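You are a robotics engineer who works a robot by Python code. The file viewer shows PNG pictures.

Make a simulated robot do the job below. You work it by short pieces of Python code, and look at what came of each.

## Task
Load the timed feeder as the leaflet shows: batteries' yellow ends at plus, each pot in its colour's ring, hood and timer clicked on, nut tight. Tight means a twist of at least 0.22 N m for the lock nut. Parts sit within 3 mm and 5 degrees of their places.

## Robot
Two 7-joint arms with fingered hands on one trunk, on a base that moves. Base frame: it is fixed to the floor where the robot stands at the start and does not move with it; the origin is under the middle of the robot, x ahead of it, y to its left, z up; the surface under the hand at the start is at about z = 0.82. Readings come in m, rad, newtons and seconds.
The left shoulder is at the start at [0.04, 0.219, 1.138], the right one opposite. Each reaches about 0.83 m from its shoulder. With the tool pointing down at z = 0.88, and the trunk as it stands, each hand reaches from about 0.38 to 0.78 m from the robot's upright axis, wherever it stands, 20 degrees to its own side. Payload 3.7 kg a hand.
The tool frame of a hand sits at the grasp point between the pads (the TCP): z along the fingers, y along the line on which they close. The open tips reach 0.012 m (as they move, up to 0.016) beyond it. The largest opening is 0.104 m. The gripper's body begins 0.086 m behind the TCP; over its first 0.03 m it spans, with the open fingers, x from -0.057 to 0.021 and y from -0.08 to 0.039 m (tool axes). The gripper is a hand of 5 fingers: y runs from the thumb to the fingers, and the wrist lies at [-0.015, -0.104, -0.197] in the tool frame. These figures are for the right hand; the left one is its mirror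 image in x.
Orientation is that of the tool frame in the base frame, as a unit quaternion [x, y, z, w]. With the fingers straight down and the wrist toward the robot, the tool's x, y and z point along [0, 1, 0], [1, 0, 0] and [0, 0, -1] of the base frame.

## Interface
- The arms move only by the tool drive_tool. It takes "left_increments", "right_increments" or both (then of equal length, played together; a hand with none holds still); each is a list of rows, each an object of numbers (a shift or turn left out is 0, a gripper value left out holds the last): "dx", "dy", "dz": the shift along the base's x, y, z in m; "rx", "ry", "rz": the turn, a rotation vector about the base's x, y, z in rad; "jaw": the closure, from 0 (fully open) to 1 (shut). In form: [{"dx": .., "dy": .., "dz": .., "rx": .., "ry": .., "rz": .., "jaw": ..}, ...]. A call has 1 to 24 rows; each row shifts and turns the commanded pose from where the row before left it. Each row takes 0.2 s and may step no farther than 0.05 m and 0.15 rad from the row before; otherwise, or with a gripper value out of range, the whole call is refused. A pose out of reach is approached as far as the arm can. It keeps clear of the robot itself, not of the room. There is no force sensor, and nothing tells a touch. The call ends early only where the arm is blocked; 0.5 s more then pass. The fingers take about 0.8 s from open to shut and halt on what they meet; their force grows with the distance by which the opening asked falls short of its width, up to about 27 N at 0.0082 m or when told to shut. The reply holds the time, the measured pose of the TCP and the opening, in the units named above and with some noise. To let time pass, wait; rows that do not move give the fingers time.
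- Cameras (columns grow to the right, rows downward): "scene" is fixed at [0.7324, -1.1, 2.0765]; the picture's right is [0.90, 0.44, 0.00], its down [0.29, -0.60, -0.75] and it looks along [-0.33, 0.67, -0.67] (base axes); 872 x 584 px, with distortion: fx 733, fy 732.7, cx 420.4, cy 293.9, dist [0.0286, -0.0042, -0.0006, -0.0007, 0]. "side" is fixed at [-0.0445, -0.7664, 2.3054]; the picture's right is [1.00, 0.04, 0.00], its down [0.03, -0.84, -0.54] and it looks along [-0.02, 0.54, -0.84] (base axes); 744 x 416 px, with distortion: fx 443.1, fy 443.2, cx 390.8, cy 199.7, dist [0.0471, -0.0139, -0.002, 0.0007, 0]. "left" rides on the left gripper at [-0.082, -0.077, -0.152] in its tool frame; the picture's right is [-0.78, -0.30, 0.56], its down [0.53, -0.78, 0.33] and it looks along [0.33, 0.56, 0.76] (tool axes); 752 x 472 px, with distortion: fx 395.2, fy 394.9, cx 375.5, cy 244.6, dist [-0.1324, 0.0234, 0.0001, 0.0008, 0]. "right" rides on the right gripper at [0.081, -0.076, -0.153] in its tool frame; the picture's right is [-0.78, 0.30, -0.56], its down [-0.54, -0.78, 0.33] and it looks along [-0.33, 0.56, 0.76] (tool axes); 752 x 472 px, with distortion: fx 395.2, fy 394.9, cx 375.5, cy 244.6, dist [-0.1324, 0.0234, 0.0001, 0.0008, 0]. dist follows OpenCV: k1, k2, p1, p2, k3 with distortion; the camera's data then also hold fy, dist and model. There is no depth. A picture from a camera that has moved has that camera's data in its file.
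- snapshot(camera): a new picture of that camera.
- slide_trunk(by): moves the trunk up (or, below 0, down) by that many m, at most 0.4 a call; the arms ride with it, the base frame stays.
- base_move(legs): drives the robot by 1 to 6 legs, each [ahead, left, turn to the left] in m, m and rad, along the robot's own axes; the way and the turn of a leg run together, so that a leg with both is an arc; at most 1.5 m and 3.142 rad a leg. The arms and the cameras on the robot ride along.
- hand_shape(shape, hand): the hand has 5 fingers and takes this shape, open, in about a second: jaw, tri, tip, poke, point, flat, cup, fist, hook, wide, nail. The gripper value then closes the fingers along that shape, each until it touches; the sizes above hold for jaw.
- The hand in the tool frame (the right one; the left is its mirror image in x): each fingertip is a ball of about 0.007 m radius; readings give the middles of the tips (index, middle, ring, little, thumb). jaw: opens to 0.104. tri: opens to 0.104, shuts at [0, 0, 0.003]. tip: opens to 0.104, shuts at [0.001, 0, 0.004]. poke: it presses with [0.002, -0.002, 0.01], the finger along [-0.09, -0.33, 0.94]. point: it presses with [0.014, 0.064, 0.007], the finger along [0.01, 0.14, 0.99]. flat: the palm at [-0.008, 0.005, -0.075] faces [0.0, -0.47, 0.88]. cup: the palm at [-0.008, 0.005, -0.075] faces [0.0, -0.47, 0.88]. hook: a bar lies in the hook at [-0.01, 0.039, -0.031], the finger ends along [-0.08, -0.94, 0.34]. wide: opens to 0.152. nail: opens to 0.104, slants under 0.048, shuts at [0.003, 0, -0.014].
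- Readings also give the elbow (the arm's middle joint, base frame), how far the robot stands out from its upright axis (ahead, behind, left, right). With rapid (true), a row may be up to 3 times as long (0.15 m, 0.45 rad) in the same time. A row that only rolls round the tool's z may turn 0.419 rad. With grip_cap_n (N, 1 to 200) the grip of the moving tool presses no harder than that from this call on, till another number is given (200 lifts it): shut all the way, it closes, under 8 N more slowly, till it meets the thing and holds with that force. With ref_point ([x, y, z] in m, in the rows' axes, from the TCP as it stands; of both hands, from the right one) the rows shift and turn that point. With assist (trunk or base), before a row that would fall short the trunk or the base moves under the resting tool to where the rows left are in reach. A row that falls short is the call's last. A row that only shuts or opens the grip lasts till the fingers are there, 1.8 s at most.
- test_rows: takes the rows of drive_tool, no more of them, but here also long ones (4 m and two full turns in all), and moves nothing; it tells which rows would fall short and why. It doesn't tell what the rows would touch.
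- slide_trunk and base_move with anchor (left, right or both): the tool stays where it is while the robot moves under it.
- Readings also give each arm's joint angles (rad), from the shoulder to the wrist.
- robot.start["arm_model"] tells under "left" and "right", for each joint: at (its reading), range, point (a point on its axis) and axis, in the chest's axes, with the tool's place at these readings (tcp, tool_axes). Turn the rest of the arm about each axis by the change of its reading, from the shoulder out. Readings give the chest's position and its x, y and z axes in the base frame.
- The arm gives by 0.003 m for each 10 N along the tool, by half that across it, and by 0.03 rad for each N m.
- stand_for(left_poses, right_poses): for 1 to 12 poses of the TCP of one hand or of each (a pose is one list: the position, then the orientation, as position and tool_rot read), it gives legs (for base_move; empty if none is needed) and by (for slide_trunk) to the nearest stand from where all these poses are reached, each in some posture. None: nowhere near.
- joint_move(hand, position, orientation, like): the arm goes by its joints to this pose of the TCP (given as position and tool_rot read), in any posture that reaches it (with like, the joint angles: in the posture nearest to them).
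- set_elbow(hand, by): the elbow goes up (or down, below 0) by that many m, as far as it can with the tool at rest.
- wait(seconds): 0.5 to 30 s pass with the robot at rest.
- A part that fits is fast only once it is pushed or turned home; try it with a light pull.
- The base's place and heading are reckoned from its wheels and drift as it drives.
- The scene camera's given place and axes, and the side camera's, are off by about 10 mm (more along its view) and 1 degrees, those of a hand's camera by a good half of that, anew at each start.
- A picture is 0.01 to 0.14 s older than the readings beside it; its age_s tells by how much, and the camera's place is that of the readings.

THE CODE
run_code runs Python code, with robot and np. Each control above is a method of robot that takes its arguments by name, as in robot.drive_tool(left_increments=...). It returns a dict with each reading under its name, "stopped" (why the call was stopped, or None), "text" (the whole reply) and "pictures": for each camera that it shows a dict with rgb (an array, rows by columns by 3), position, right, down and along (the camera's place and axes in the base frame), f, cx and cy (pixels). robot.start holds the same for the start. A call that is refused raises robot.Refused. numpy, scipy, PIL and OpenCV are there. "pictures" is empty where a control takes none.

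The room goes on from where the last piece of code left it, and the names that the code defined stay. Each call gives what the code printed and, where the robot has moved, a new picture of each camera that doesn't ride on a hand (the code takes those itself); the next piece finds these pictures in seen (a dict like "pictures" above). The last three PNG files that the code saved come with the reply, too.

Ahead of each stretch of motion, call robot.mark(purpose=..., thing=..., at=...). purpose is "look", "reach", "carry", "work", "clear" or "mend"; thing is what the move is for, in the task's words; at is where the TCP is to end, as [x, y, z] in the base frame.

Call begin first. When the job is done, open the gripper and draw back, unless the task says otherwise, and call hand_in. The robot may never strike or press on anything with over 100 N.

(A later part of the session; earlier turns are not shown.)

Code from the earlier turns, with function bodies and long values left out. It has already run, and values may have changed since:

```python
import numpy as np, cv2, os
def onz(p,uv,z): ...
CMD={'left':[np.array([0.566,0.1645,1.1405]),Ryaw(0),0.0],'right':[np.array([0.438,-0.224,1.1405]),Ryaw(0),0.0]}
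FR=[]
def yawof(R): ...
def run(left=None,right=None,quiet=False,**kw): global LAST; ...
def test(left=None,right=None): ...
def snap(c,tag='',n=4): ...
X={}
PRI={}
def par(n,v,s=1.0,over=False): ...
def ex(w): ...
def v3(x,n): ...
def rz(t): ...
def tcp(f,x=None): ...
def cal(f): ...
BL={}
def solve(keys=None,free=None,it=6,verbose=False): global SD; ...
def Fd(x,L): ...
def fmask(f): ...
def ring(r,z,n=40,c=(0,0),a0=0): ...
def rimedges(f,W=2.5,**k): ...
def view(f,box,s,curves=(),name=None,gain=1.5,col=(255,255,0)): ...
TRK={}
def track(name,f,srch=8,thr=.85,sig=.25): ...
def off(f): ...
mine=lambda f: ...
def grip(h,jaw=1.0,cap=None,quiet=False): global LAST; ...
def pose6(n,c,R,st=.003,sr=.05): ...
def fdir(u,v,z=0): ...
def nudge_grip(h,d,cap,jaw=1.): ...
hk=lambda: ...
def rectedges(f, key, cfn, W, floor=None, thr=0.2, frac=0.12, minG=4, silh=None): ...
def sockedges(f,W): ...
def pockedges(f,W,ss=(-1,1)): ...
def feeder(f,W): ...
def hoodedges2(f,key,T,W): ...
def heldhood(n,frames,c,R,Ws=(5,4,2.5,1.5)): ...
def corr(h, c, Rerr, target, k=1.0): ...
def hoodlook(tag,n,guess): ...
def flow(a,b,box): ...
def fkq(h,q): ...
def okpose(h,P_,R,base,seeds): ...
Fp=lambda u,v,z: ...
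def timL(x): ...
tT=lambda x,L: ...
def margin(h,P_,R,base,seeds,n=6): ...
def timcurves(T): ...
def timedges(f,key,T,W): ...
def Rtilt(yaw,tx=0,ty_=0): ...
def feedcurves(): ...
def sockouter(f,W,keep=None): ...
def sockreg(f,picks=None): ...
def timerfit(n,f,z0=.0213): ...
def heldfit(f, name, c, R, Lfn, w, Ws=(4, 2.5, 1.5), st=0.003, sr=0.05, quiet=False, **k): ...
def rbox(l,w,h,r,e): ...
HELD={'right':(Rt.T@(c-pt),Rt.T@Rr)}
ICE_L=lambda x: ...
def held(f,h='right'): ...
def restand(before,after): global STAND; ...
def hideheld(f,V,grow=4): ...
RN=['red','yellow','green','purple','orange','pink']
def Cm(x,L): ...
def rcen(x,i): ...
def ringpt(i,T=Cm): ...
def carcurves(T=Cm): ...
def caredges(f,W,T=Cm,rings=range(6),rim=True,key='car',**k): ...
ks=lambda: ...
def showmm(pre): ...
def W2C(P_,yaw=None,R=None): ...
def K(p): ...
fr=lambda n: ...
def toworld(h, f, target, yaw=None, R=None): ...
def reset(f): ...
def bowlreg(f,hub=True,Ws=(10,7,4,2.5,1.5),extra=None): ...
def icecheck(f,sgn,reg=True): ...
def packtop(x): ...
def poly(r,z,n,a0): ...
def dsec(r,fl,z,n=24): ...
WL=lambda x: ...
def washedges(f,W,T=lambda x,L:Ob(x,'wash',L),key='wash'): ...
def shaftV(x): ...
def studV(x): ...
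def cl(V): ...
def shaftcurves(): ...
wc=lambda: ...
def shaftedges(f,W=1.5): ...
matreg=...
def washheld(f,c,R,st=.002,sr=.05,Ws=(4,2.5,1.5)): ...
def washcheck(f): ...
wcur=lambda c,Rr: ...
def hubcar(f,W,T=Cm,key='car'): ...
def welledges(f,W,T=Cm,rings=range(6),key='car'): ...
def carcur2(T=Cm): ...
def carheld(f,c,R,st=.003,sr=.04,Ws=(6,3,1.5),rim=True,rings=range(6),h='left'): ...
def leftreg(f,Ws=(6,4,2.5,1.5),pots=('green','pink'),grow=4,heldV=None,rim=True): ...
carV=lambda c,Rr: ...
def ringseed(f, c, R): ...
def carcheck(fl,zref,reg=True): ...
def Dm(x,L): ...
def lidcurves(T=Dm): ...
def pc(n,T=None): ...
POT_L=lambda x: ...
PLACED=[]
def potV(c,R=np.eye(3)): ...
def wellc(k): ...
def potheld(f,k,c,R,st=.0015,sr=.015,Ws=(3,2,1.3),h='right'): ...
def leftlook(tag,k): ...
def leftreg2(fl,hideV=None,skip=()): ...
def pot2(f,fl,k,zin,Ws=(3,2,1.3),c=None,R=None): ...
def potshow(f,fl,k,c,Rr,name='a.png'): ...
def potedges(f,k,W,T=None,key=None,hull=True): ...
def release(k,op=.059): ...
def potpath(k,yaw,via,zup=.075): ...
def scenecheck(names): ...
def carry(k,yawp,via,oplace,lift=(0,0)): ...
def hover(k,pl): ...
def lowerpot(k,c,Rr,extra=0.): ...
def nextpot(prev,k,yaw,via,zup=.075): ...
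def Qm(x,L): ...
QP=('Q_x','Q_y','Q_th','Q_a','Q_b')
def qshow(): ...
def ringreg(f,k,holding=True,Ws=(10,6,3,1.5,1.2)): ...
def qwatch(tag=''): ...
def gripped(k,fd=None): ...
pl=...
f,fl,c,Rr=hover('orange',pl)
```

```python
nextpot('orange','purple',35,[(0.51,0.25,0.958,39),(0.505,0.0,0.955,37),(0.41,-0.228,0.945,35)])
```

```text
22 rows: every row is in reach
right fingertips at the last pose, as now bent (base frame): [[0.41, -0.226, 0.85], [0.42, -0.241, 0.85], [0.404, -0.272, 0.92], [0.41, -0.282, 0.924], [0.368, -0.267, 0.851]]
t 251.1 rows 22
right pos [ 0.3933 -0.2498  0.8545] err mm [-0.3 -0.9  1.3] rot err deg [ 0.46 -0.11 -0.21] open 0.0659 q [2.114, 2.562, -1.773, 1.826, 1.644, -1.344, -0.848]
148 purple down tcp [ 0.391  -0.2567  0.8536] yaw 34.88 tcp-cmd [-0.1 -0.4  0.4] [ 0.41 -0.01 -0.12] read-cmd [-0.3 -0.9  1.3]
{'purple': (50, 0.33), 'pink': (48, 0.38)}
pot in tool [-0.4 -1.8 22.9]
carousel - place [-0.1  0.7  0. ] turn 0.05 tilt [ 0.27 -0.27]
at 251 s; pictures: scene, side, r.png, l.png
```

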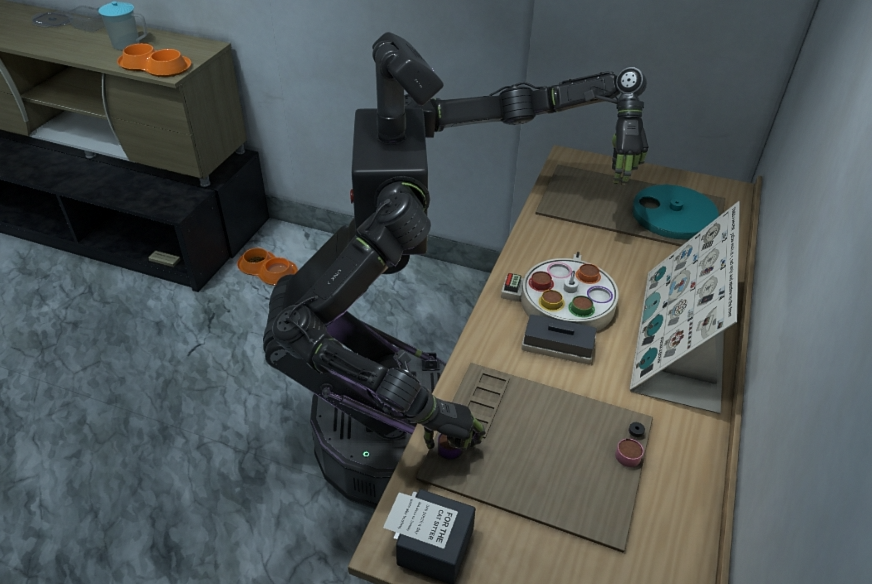

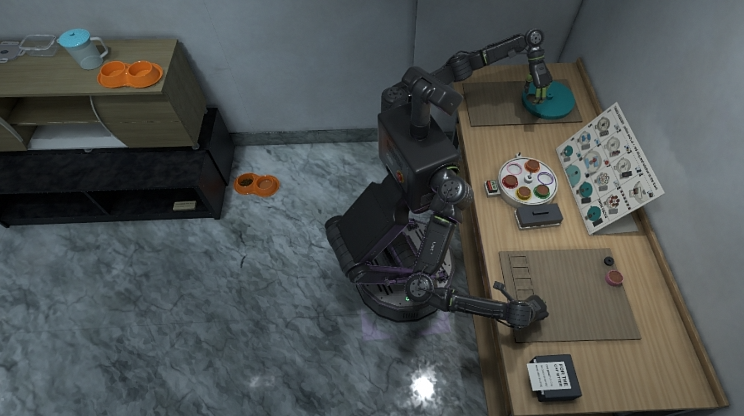

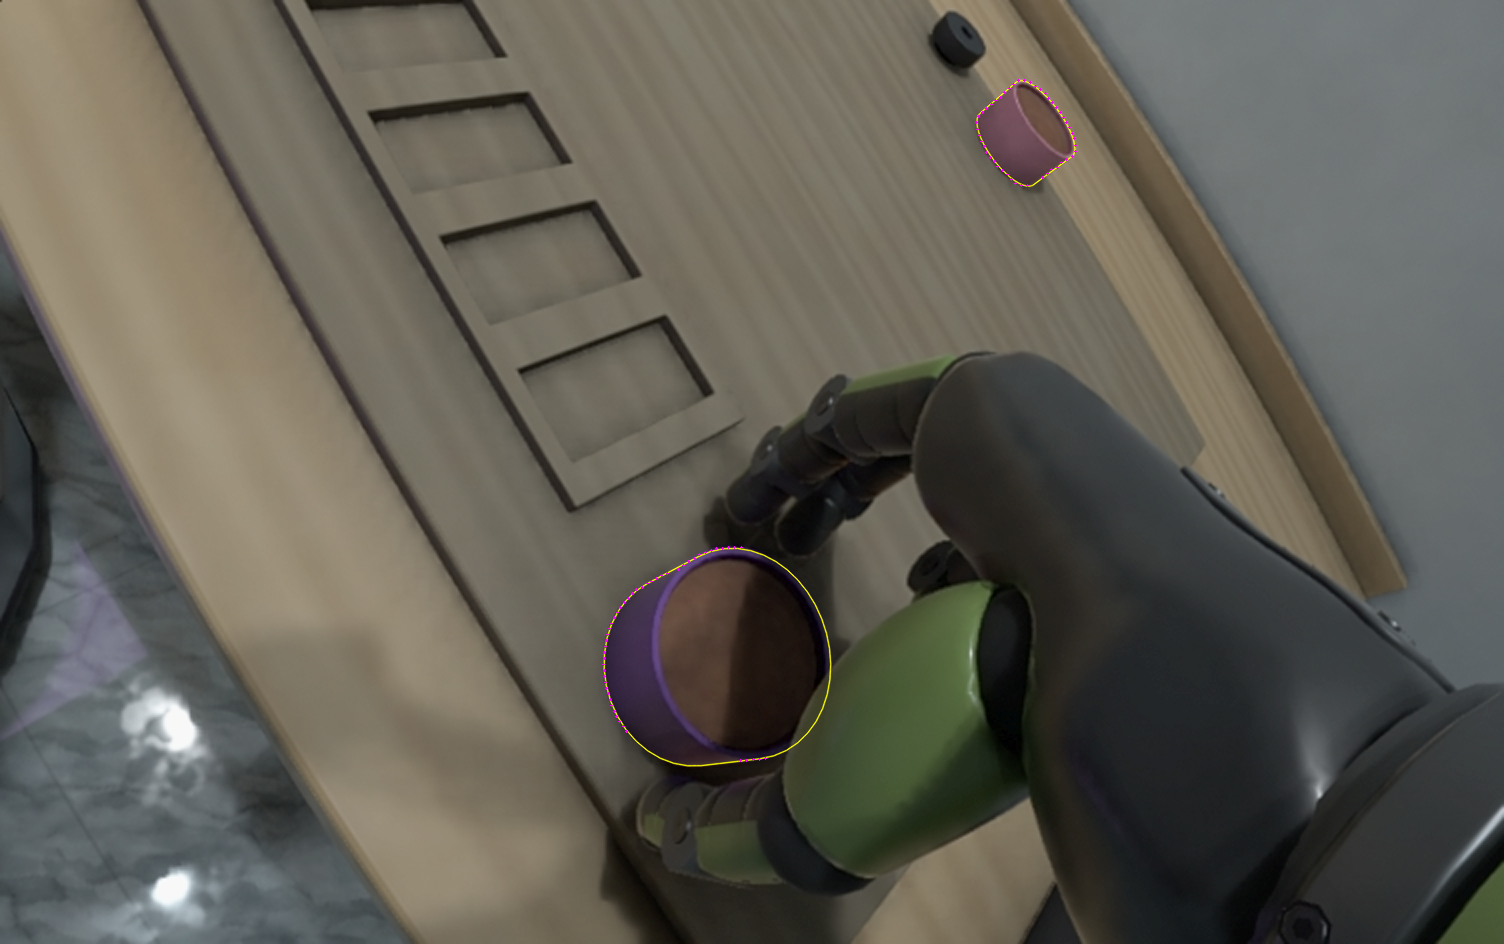

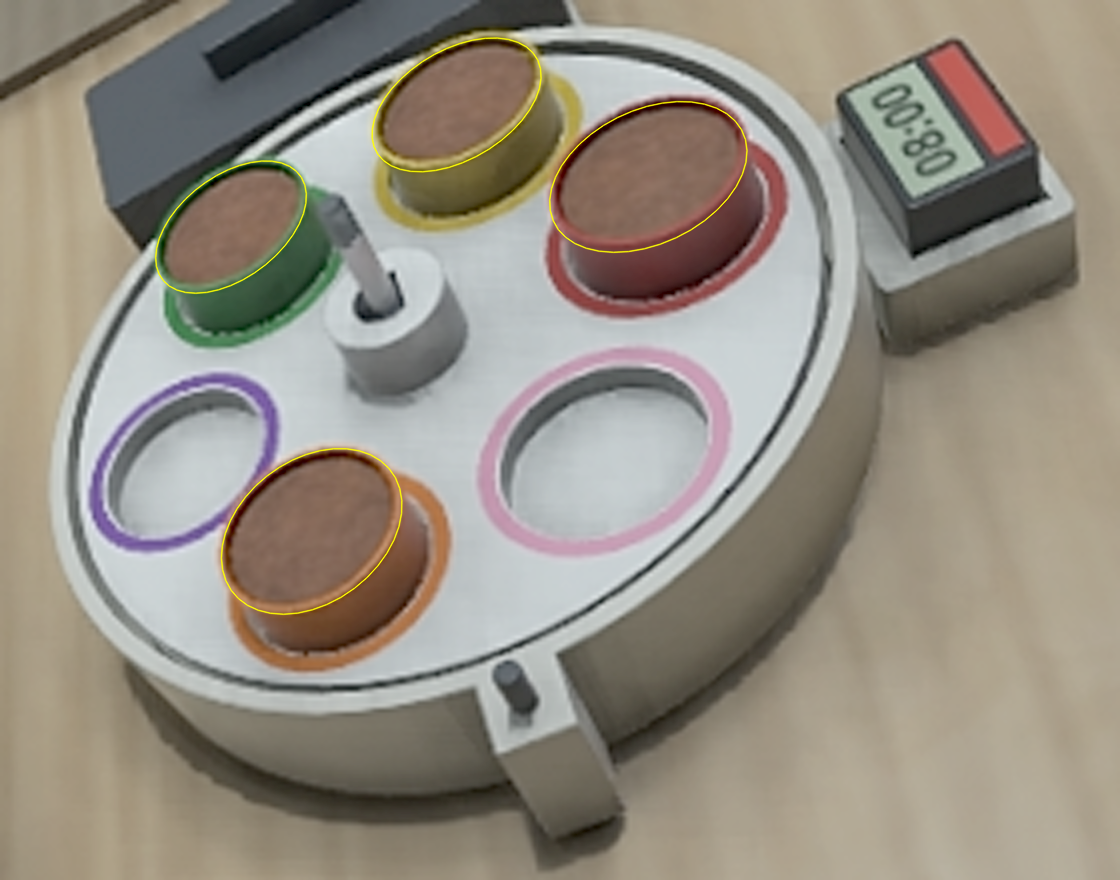

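```python
import inspect
robot.mark(purpose='reach',thing='purple pot',at=[float(v) for v in CMD['right'][0]])
f,c=gripped('purple',FR[148])
print(wellc('purple'),wellc('pink'),X['pink_x'],X['pink_y'],X['purple_x'],X['purple_y'])
pl=carry('purple',9.7,[(0.51,0.0,0.958,25),(0.535,0.22,0.96,9.7)],(-.0015,.001,.001),(.01,.025))
f,fl,c,Rr=hover('purple',pl)
```

```text
right pos [ 0.3934 -0.2498  0.8544] err mm [-0.2 -0.9  1.2] rot err deg [ 0.46 -0.11 -0.21] open 0.0416 q [2.114, 2.562, -1.773, 1.826, 1.644, -1.344, -0.848]
tips [0.009, 0.0275, 0.0038] [-0.009, 0.028, 0.0048] [-0.0001, -0.0295, 0.0038]
150 purple gripped tcp [ 0.3905 -0.2568  0.8537] yaw 34.88 tcp-cmd [-0.7 -0.5  0.5] [ 0.39  0.01 -0.12] read-cmd [-0.2 -0.9  1.2]
{'pink': (48, 0.37)}
in tool [-0.4 -0.4 23.1] moved [0.6 0.7]
[0.5362 0.294  0.8592] [0.4193 0.3371 0.8589] 0.7207938582670738 -0.11348770527842296 0.38980398072049716 -0.2578894547796622
21 rows: every row is in reach
right fingertips at the last pose, as now bent (base frame): [[0.56, 0.316, 0.892], [0.564, 0.298, 0.892], [0.533, 0.276, 0.955], [0.534, 0.265, 0.961], [0.506, 0.297, 0.893]]
t 257.4 rows 21
right pos [0.5334 0.304  0.8952] err mm [-2.9  2.   0.1] rot err deg [ 0.1  -0.24  0.09] open 0.0407 q [1.758, 0.702, -1.934, 1.934, 0.946, -1.326, 1.707]
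151 purple over ring tcp [0.5352 0.297  0.8961] yaw 9.77 tcp-cmd [-2.8  3.5  1. ] [ 0.21 -0.05  0.07] read-cmd [-2.9  2.1  0.1]
{'Hr3': (44, 0.13), 'Hr4': (97, 0.13), 'Hr5': (63, 0.14), 'rimo': (70, 0.2), 'rimi': (93, 0.19)}
carousel - place [-0.   0.5  0. ] turn 0.06 tilt [ 0.31 -0.32]
purple pot - well [-2.5  2.9 13.8] tilt [0.98 0.21] in tool [-0.  -1.4 23.1] sd [0.16 0.15 0.22]
at 257 s; pictures: scene, side, a.png
```

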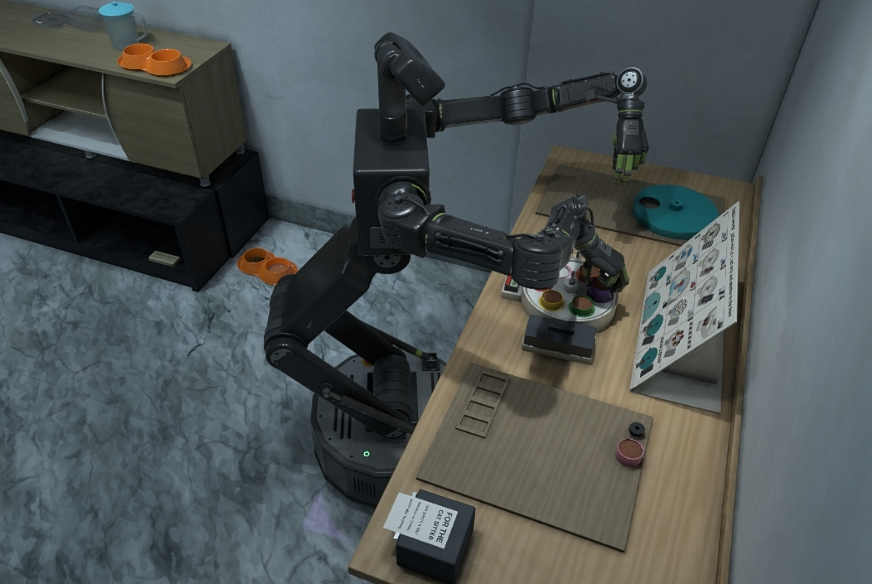

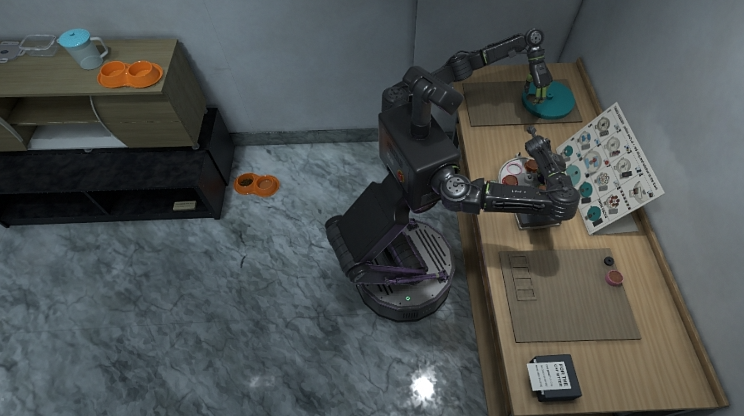

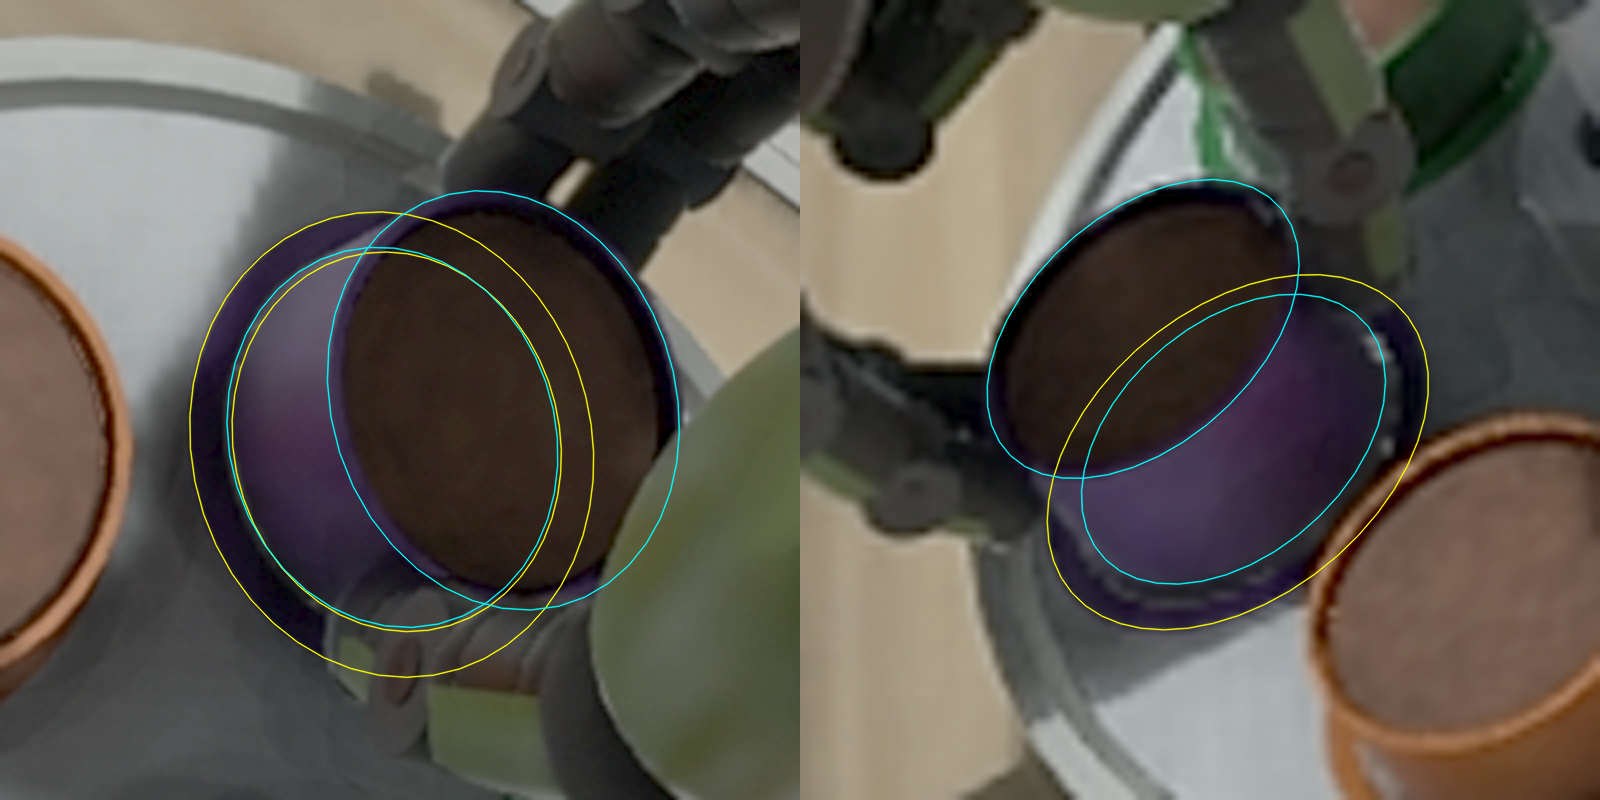

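```python
d,o=lowerpot('purple',c,Rr,.0005)
```

```text
t 258.8 rows 5
right pos [0.5378 0.2989 0.881 ] err mm [-1.  -0.2  0.2] rot err deg [ 0.01 -0.16  0.09] open 0.0413 q [1.749, 0.707, -1.967, 1.923, 0.923, -1.292, 1.717]
153 purple in well tcp [0.5389 0.2924 0.8819] yaw 9.78 tcp-cmd [-1.6  1.8  1. ] [ 0.15 -0.07  0.08] read-cmd [-1.  -0.2  0.2]
{'Hr3': (47, 0.12), 'Hr4': (107, 0.13), 'Hr5': (61, 0.16), 'rimo': (67, 0.15), 'rimi': (85, 0.19)}
carousel - place [-0.   0.6  0. ] turn -1.95 tilt [0.31 0.13]
pot - well by the hand [ 1.2 -1.7 -0.5]
at 259 s; pictures: scene, side, a.png
```

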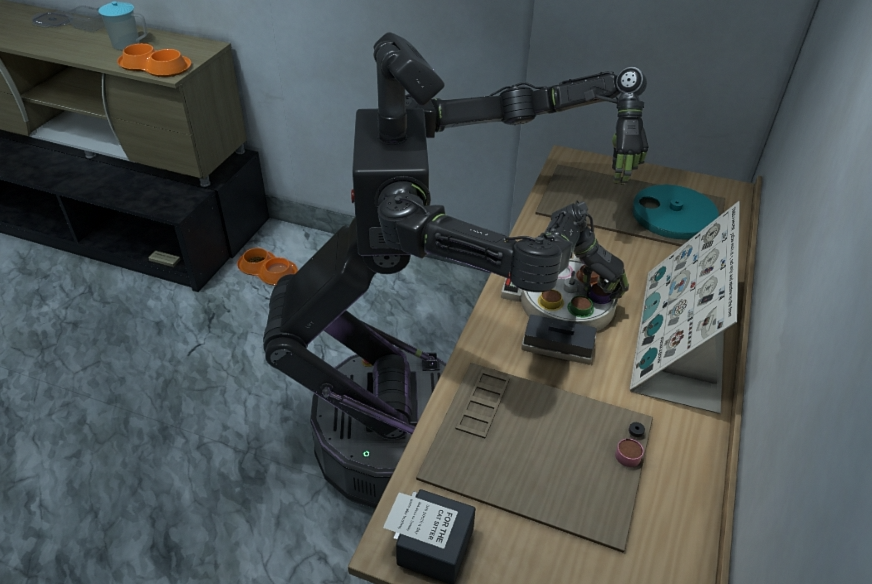

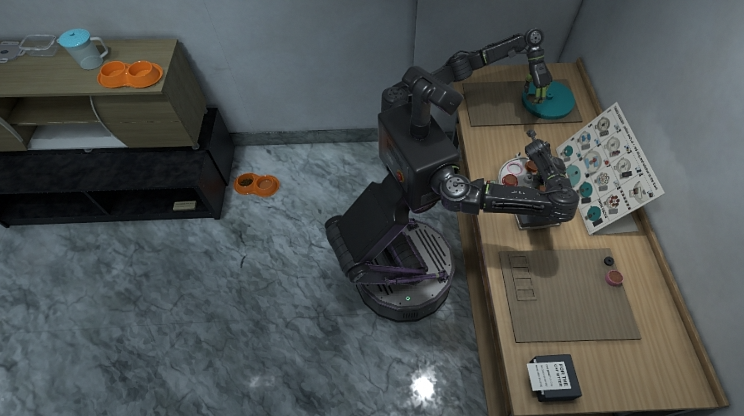

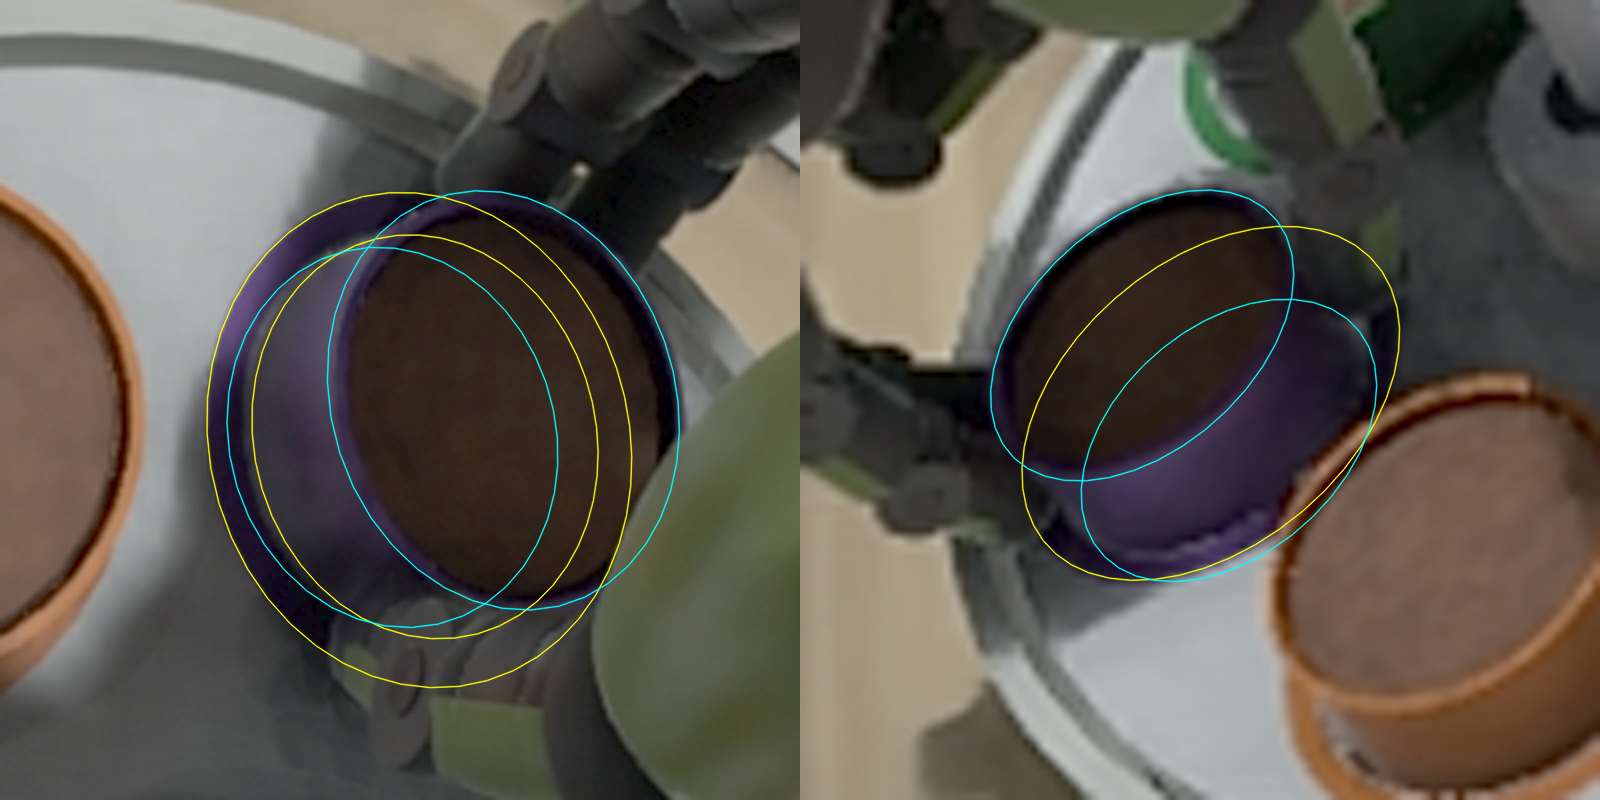

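```python
p,R,j=CMD['right']
dv=rz(X['s1_2']).T@fdir(-0.6,2.0,0.2)
print(dv)
robot.mark(purpose='carry',thing='purple pot',at=[float(v) for v in p+dv])
r=run(right=[(p+dv*s,R,j) for s in (.35,.7,1.)])
f=snap('right','purple eased');fl=snap('left','purple eased',6);o=ringreg(f,'purple');c,Rr=held(f);leftreg2(fl,potV(c),('purple',))
print('pot - well',np.round((c-wellc('purple'))*1e3,1));potshow(f,fl,'purple',c,Rr)
```

```text
[-0.0009  0.0019  0.0002]
t 260.4 rows 3
right pos [0.5364 0.3016 0.8818] err mm [-1.4  0.6  0.8] rot err deg [ 0.19 -0.31  0.09] open 0.0414 q [1.747, 0.703, -1.963, 1.929, 0.92, -1.297, 1.724]
155 purple eased tcp [0.5378 0.2945 0.8818] yaw 9.81 tcp-cmd [-1.8  2.   0.7] [ 0.29 -0.15  0.11] read-cmd [-1.4  0.6  0.8]
{'Hr3': (38, 0.12), 'Hr4': (105, 0.13), 'Hr5': (64, 0.15), 'rimo': (67, 0.15), 'rimi': (87, 0.19)}
carousel - place [-0.2  0.4  0. ] turn -0.48 tilt [0.11 0.18]
pot - well [0.3 1.3 0.1]
at 260 s; pictures: scene, side, a.png
```

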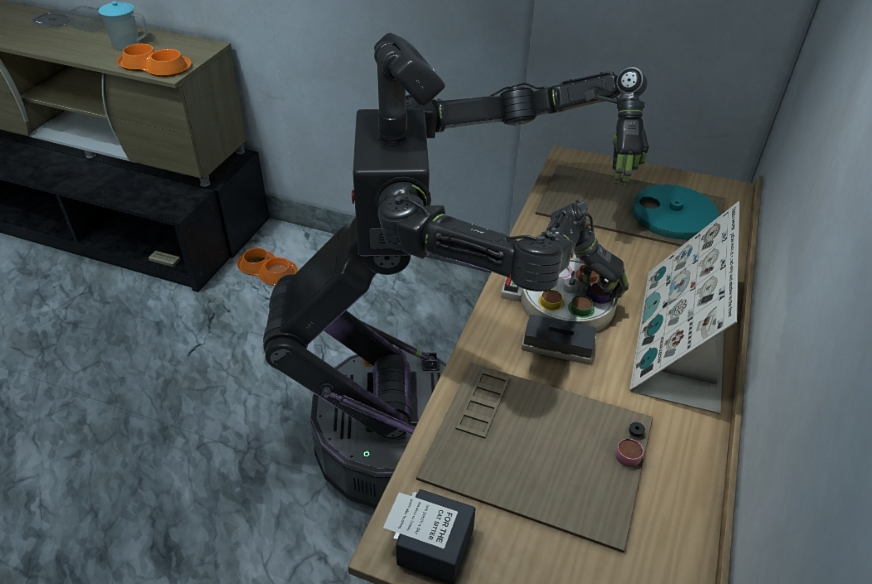

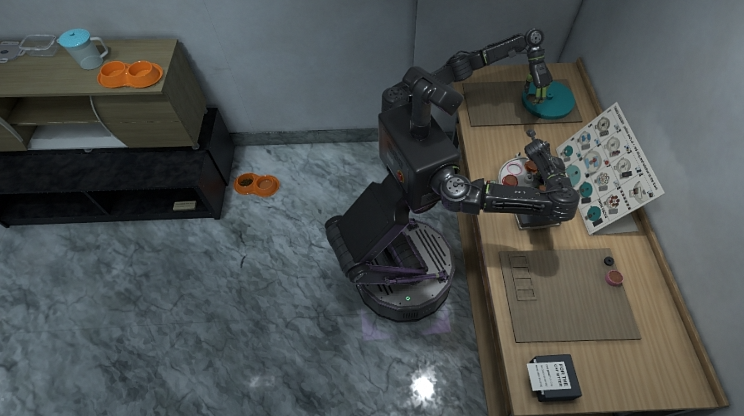

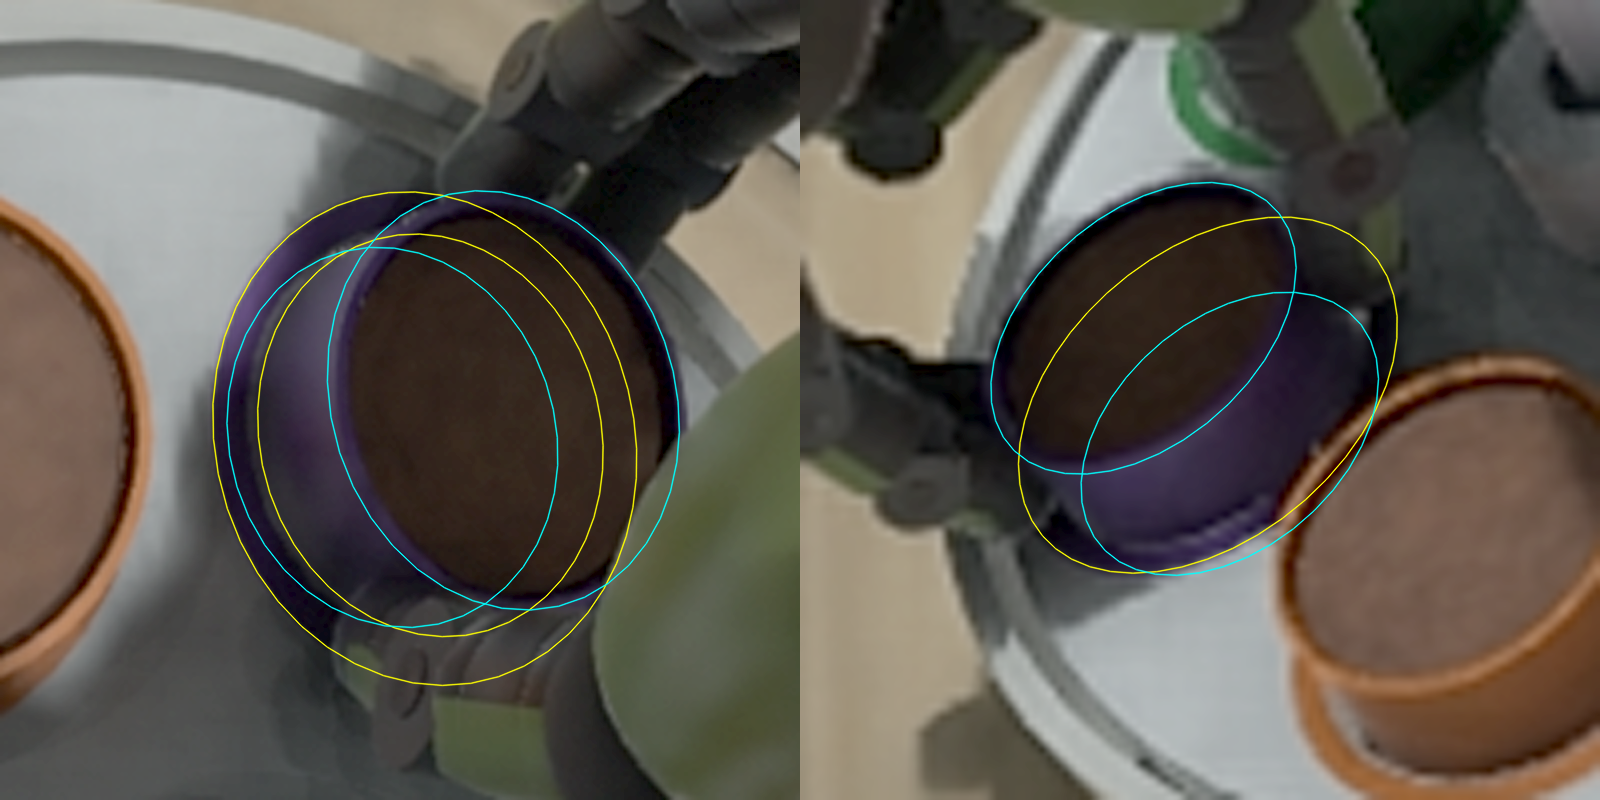

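```python
print(nextpot('purple','pink',-20,[(0.56,0.15,0.96,0),(0.66,-0.06,0.95,-15)]))
```

```text
19 rows: every row is in reach
right fingertips at the last pose, as now bent (base frame): [[0.751, -0.104, 0.85], [0.746, -0.121, 0.85], [0.711, -0.126, 0.92], [0.705, -0.137, 0.925], [0.694, -0.094, 0.851]]
t 266.5 rows 19
right pos [ 0.7224 -0.1027  0.8531] err mm [-1.8  1.1 -0.1] rot err deg [-0.09 -0.07  0.19] open 0.0649 q [1.688, 1.354, -2.012, 1.356, 1.056, -0.881, 1.129]
157 pink down tcp [ 0.722  -0.1113  0.8531] yaw -19.76 tcp-cmd [-0.9  2.4 -0.1] [-0.06 -0.05  0.24] read-cmd [-1.8  1.1 -0.1]
{'pink': (17, 0.65)}
pot in tool [-2.5 -0.4 22.4]
carousel - place [-0.5  0.8  0. ] turn -0.56 tilt [0.23 0.21]
True
at 267 s; pictures: scene, side, r.png, l.png
```

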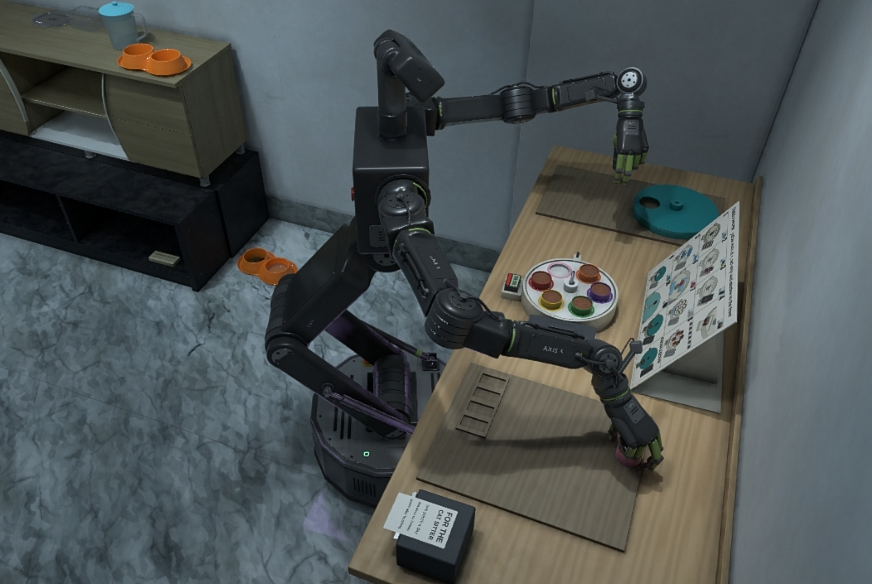

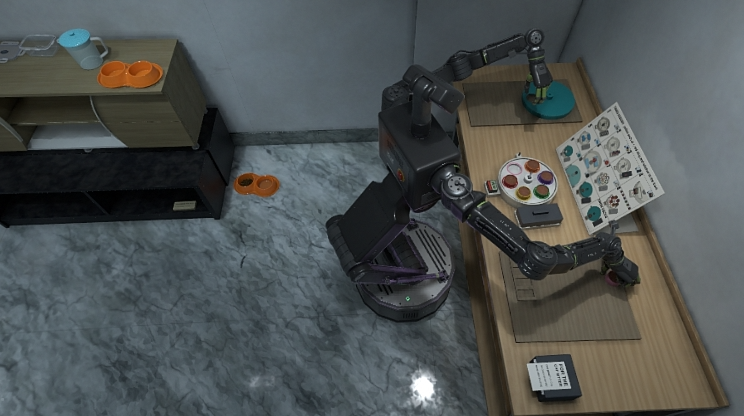

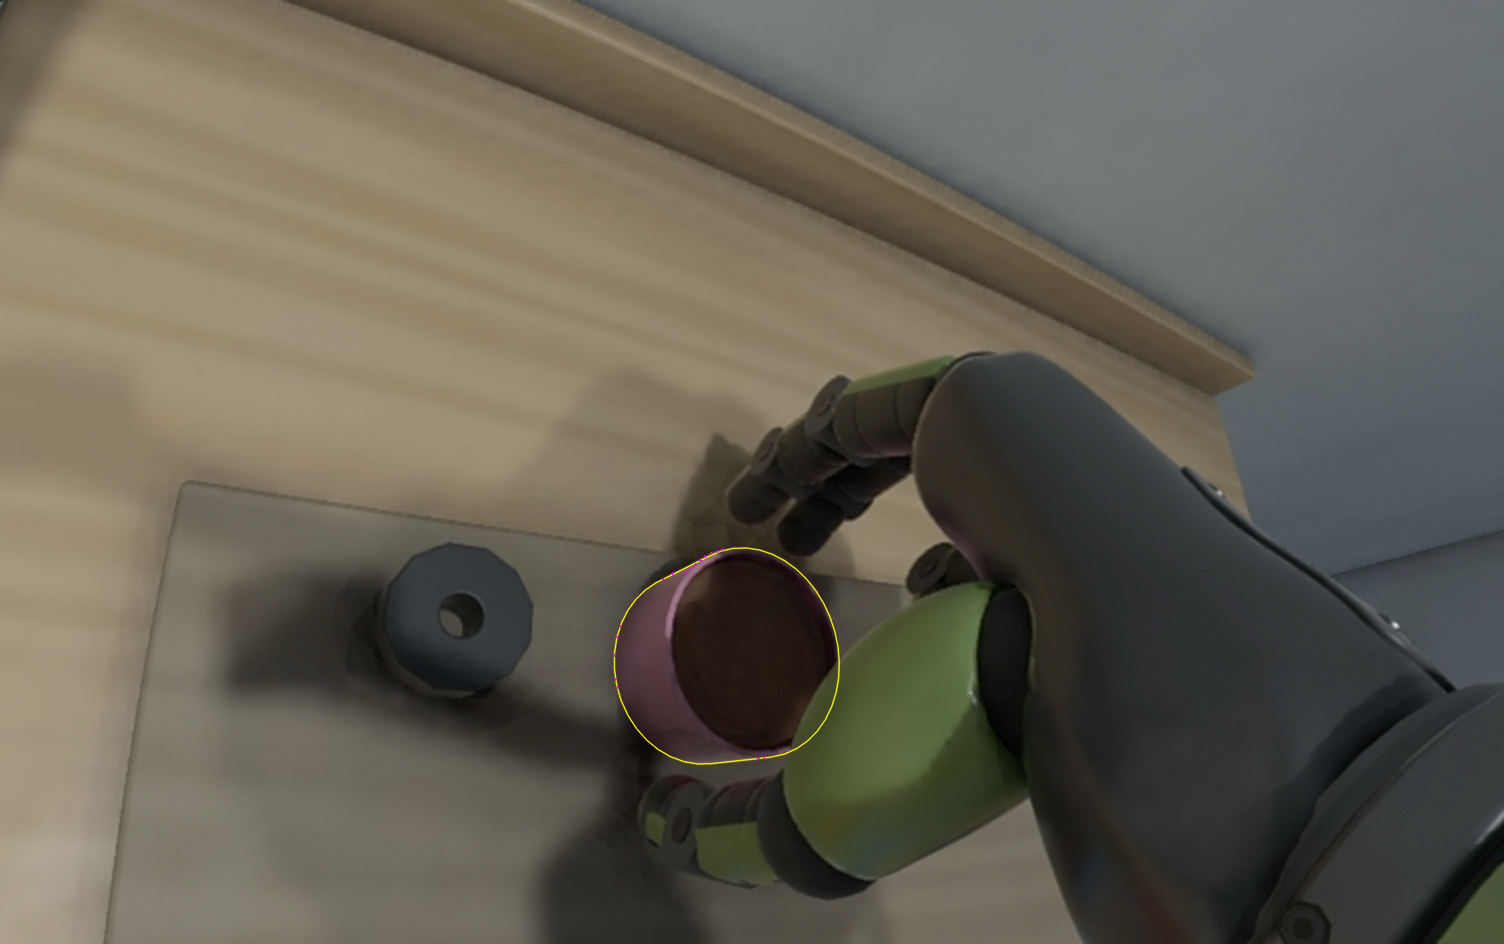

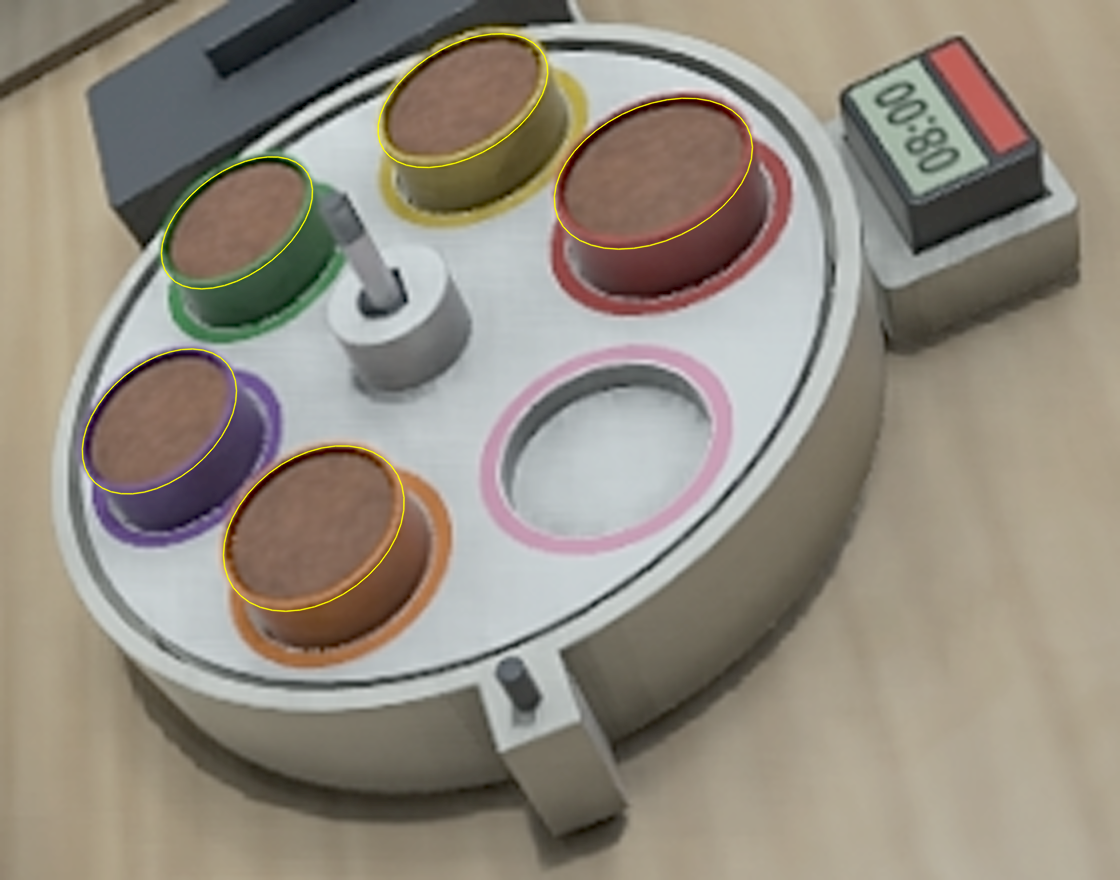

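```python
robot.mark(purpose='reach',thing='pink pot',at=[float(v) for v in CMD['right'][0]])
f,c=gripped('pink',FR[157])
pl=carry('pink',-30,[(0.62,-0.02,0.955,-20),(0.54,0.16,0.965,-22),(0.46,0.29,0.968,-28)],(-.002,.002,.001),(-.015,.015))
t=test(right=pl)
for p,R,j in pl: print(np.round(p,3),round(yawof(R),1))
view(f,(150,240,300,380),7,[],'a.png')
```

```text
t 268.7 rows 3
right pos [ 0.7229 -0.1048  0.8559] err mm [-1.9  1.5  1.3] rot err deg [-0.03 -0.16  0.19] open 0.041 q [1.691, 1.361, -2.009, 1.353, 1.061, -0.881, 1.115]
tips [[0.0089, 0.0288, 0.004], [-0.0092, 0.0276, 0.0034], [0.0002, -0.0296, 0.0031]]
159 pink gripped tcp [ 0.722  -0.1144  0.855 ] yaw -19.81 tcp-cmd [-1.4  1.8  0.4] [ 0.01 -0.1   0.19] read-cmd [-1.9  1.5  1.3]
{'nut': (51, 0.75)}
in tool [ 1.1 -0.4 24.5] moved [1.2 0.2]
20 rows: every row is in reach
right fingertips at the last pose, as now bent (base frame): [[0.447, 0.336, 0.893], [0.438, 0.321, 0.893], [0.4, 0.324, 0.957], [0.394, 0.314, 0.963], [0.392, 0.357, 0.894]]
[ 0.725 -0.106  0.859] -19.6
[ 0.724 -0.105  0.875] -19.6
[ 0.718 -0.099  0.903] -19.6
[ 0.704 -0.086  0.93 ] -19.6
[ 0.676 -0.061  0.942] -19.6
[ 0.643 -0.03   0.95 ] -19.6
[0.615 0.004 0.955] -19.8
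[0.595 0.045 0.958] -20.2
[0.577 0.086 0.96 ] -20.6
[0.558 0.128 0.963] -21.1
[0.538 0.169 0.965] -21.9
[0.515 0.208 0.966] -23.4
[0.49  0.247 0.967] -25.2
[0.466 0.284 0.967] -26.9
[0.444 0.314 0.96 ] -28.3
[0.425 0.335 0.947] -29.3
[0.419 0.342 0.928] -29.6
[0.419 0.342 0.911] -29.6
[0.419 0.342 0.9  ] -29.6
[0.419 0.342 0.897] -29.6
at 269 s; pictures: scene, side, a.png
```

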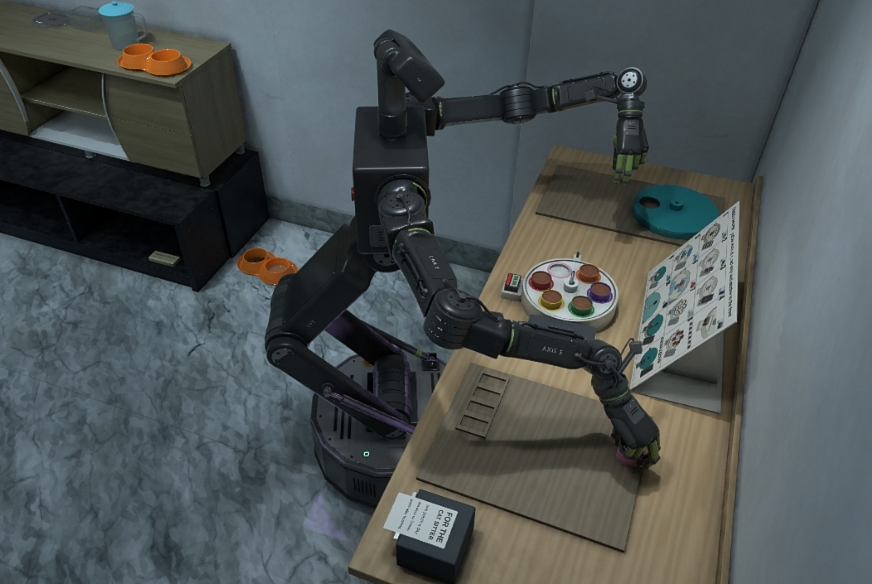

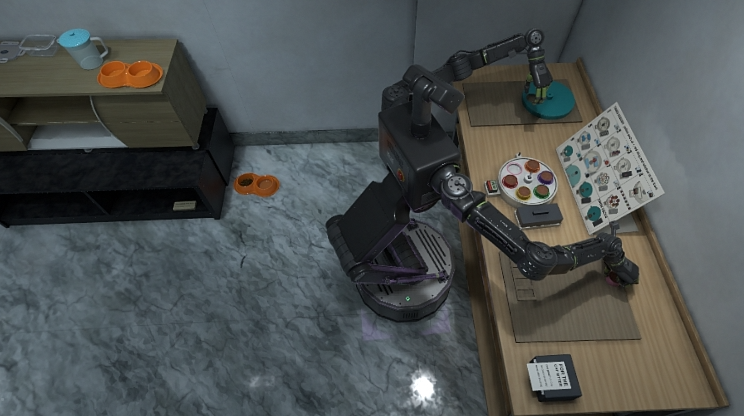

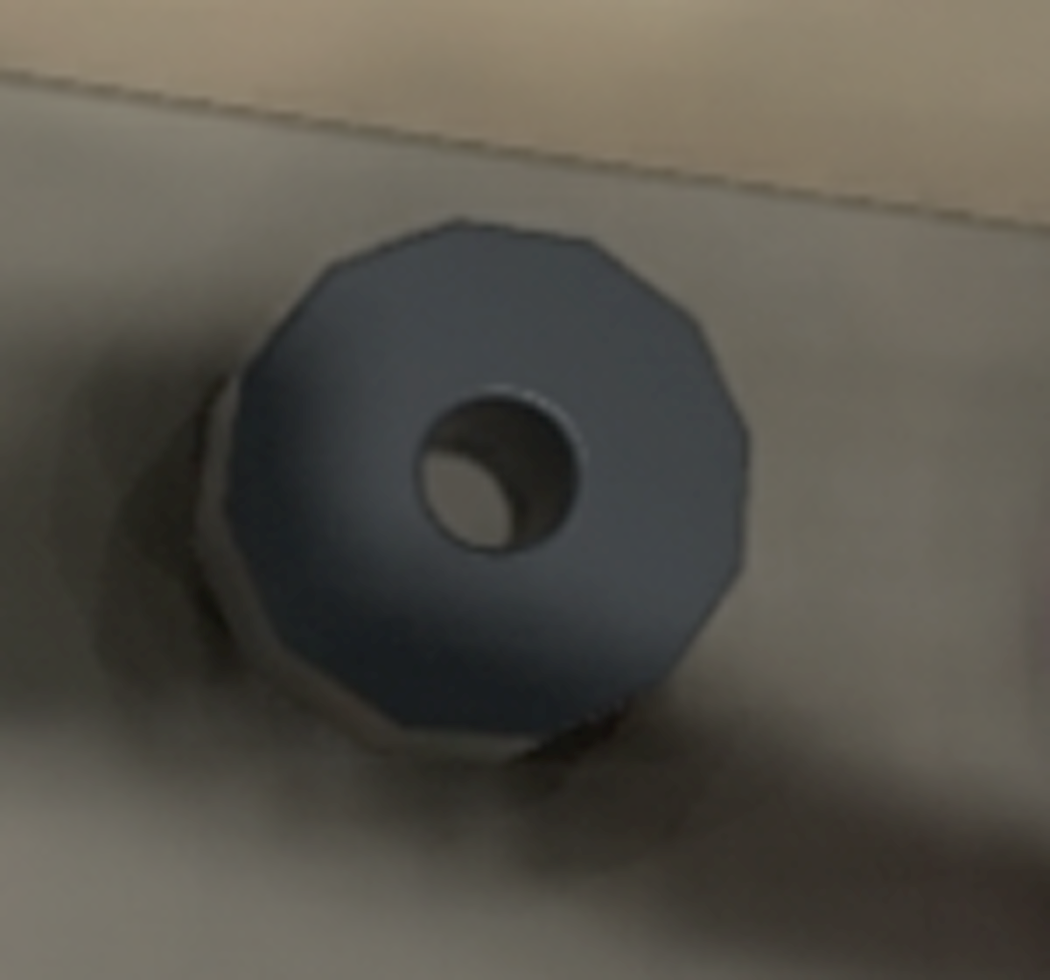

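```python
f,fl,c,Rr=hover('pink',pl)
```

```text
20 rows: every row is in reach
right fingertips at the last pose, as now bent (base frame): [[0.447, 0.336, 0.893], [0.438, 0.321, 0.893], [0.4, 0.324, 0.957], [0.394, 0.314, 0.963], [0.392, 0.357, 0.894]]
t 273.8 rows 20
right pos [0.4178 0.3415 0.896 ] err mm [-1.3 -0.6 -0.6] rot err deg [ 0.02 -0.26 -0.08] open 0.041 q [1.848, 0.218, -2.018, 1.88, 1.401, -1.695, 2.644]
160 pink over ring tcp [0.4188 0.3361 0.8956] yaw -30.09 tcp-cmd [-2.4  1.6 -1. ] [ 0.08 -0.21 -0.09] read-cmd [-1.3 -0.6 -0.6]
{'Hr2': (7, 0.1), 'Hr3': (21, 0.09), 'Hr4': (48, 0.11), 'Hr5': (54, 0.21), 'rimo': (80, 0.22), 'rimi': (78, 0.18)}
carousel - place [-0.3  0.6  0. ] turn -0.49 tilt [ 0.01 -0.14]
pink pot - well [ 0.   0.5 12.3] tilt [-0.7  -0.39] in tool [ 1.8 -0.1 24.6] sd [0.08 0.24 0.32]
at 274 s; pictures: scene, side, a.png
```

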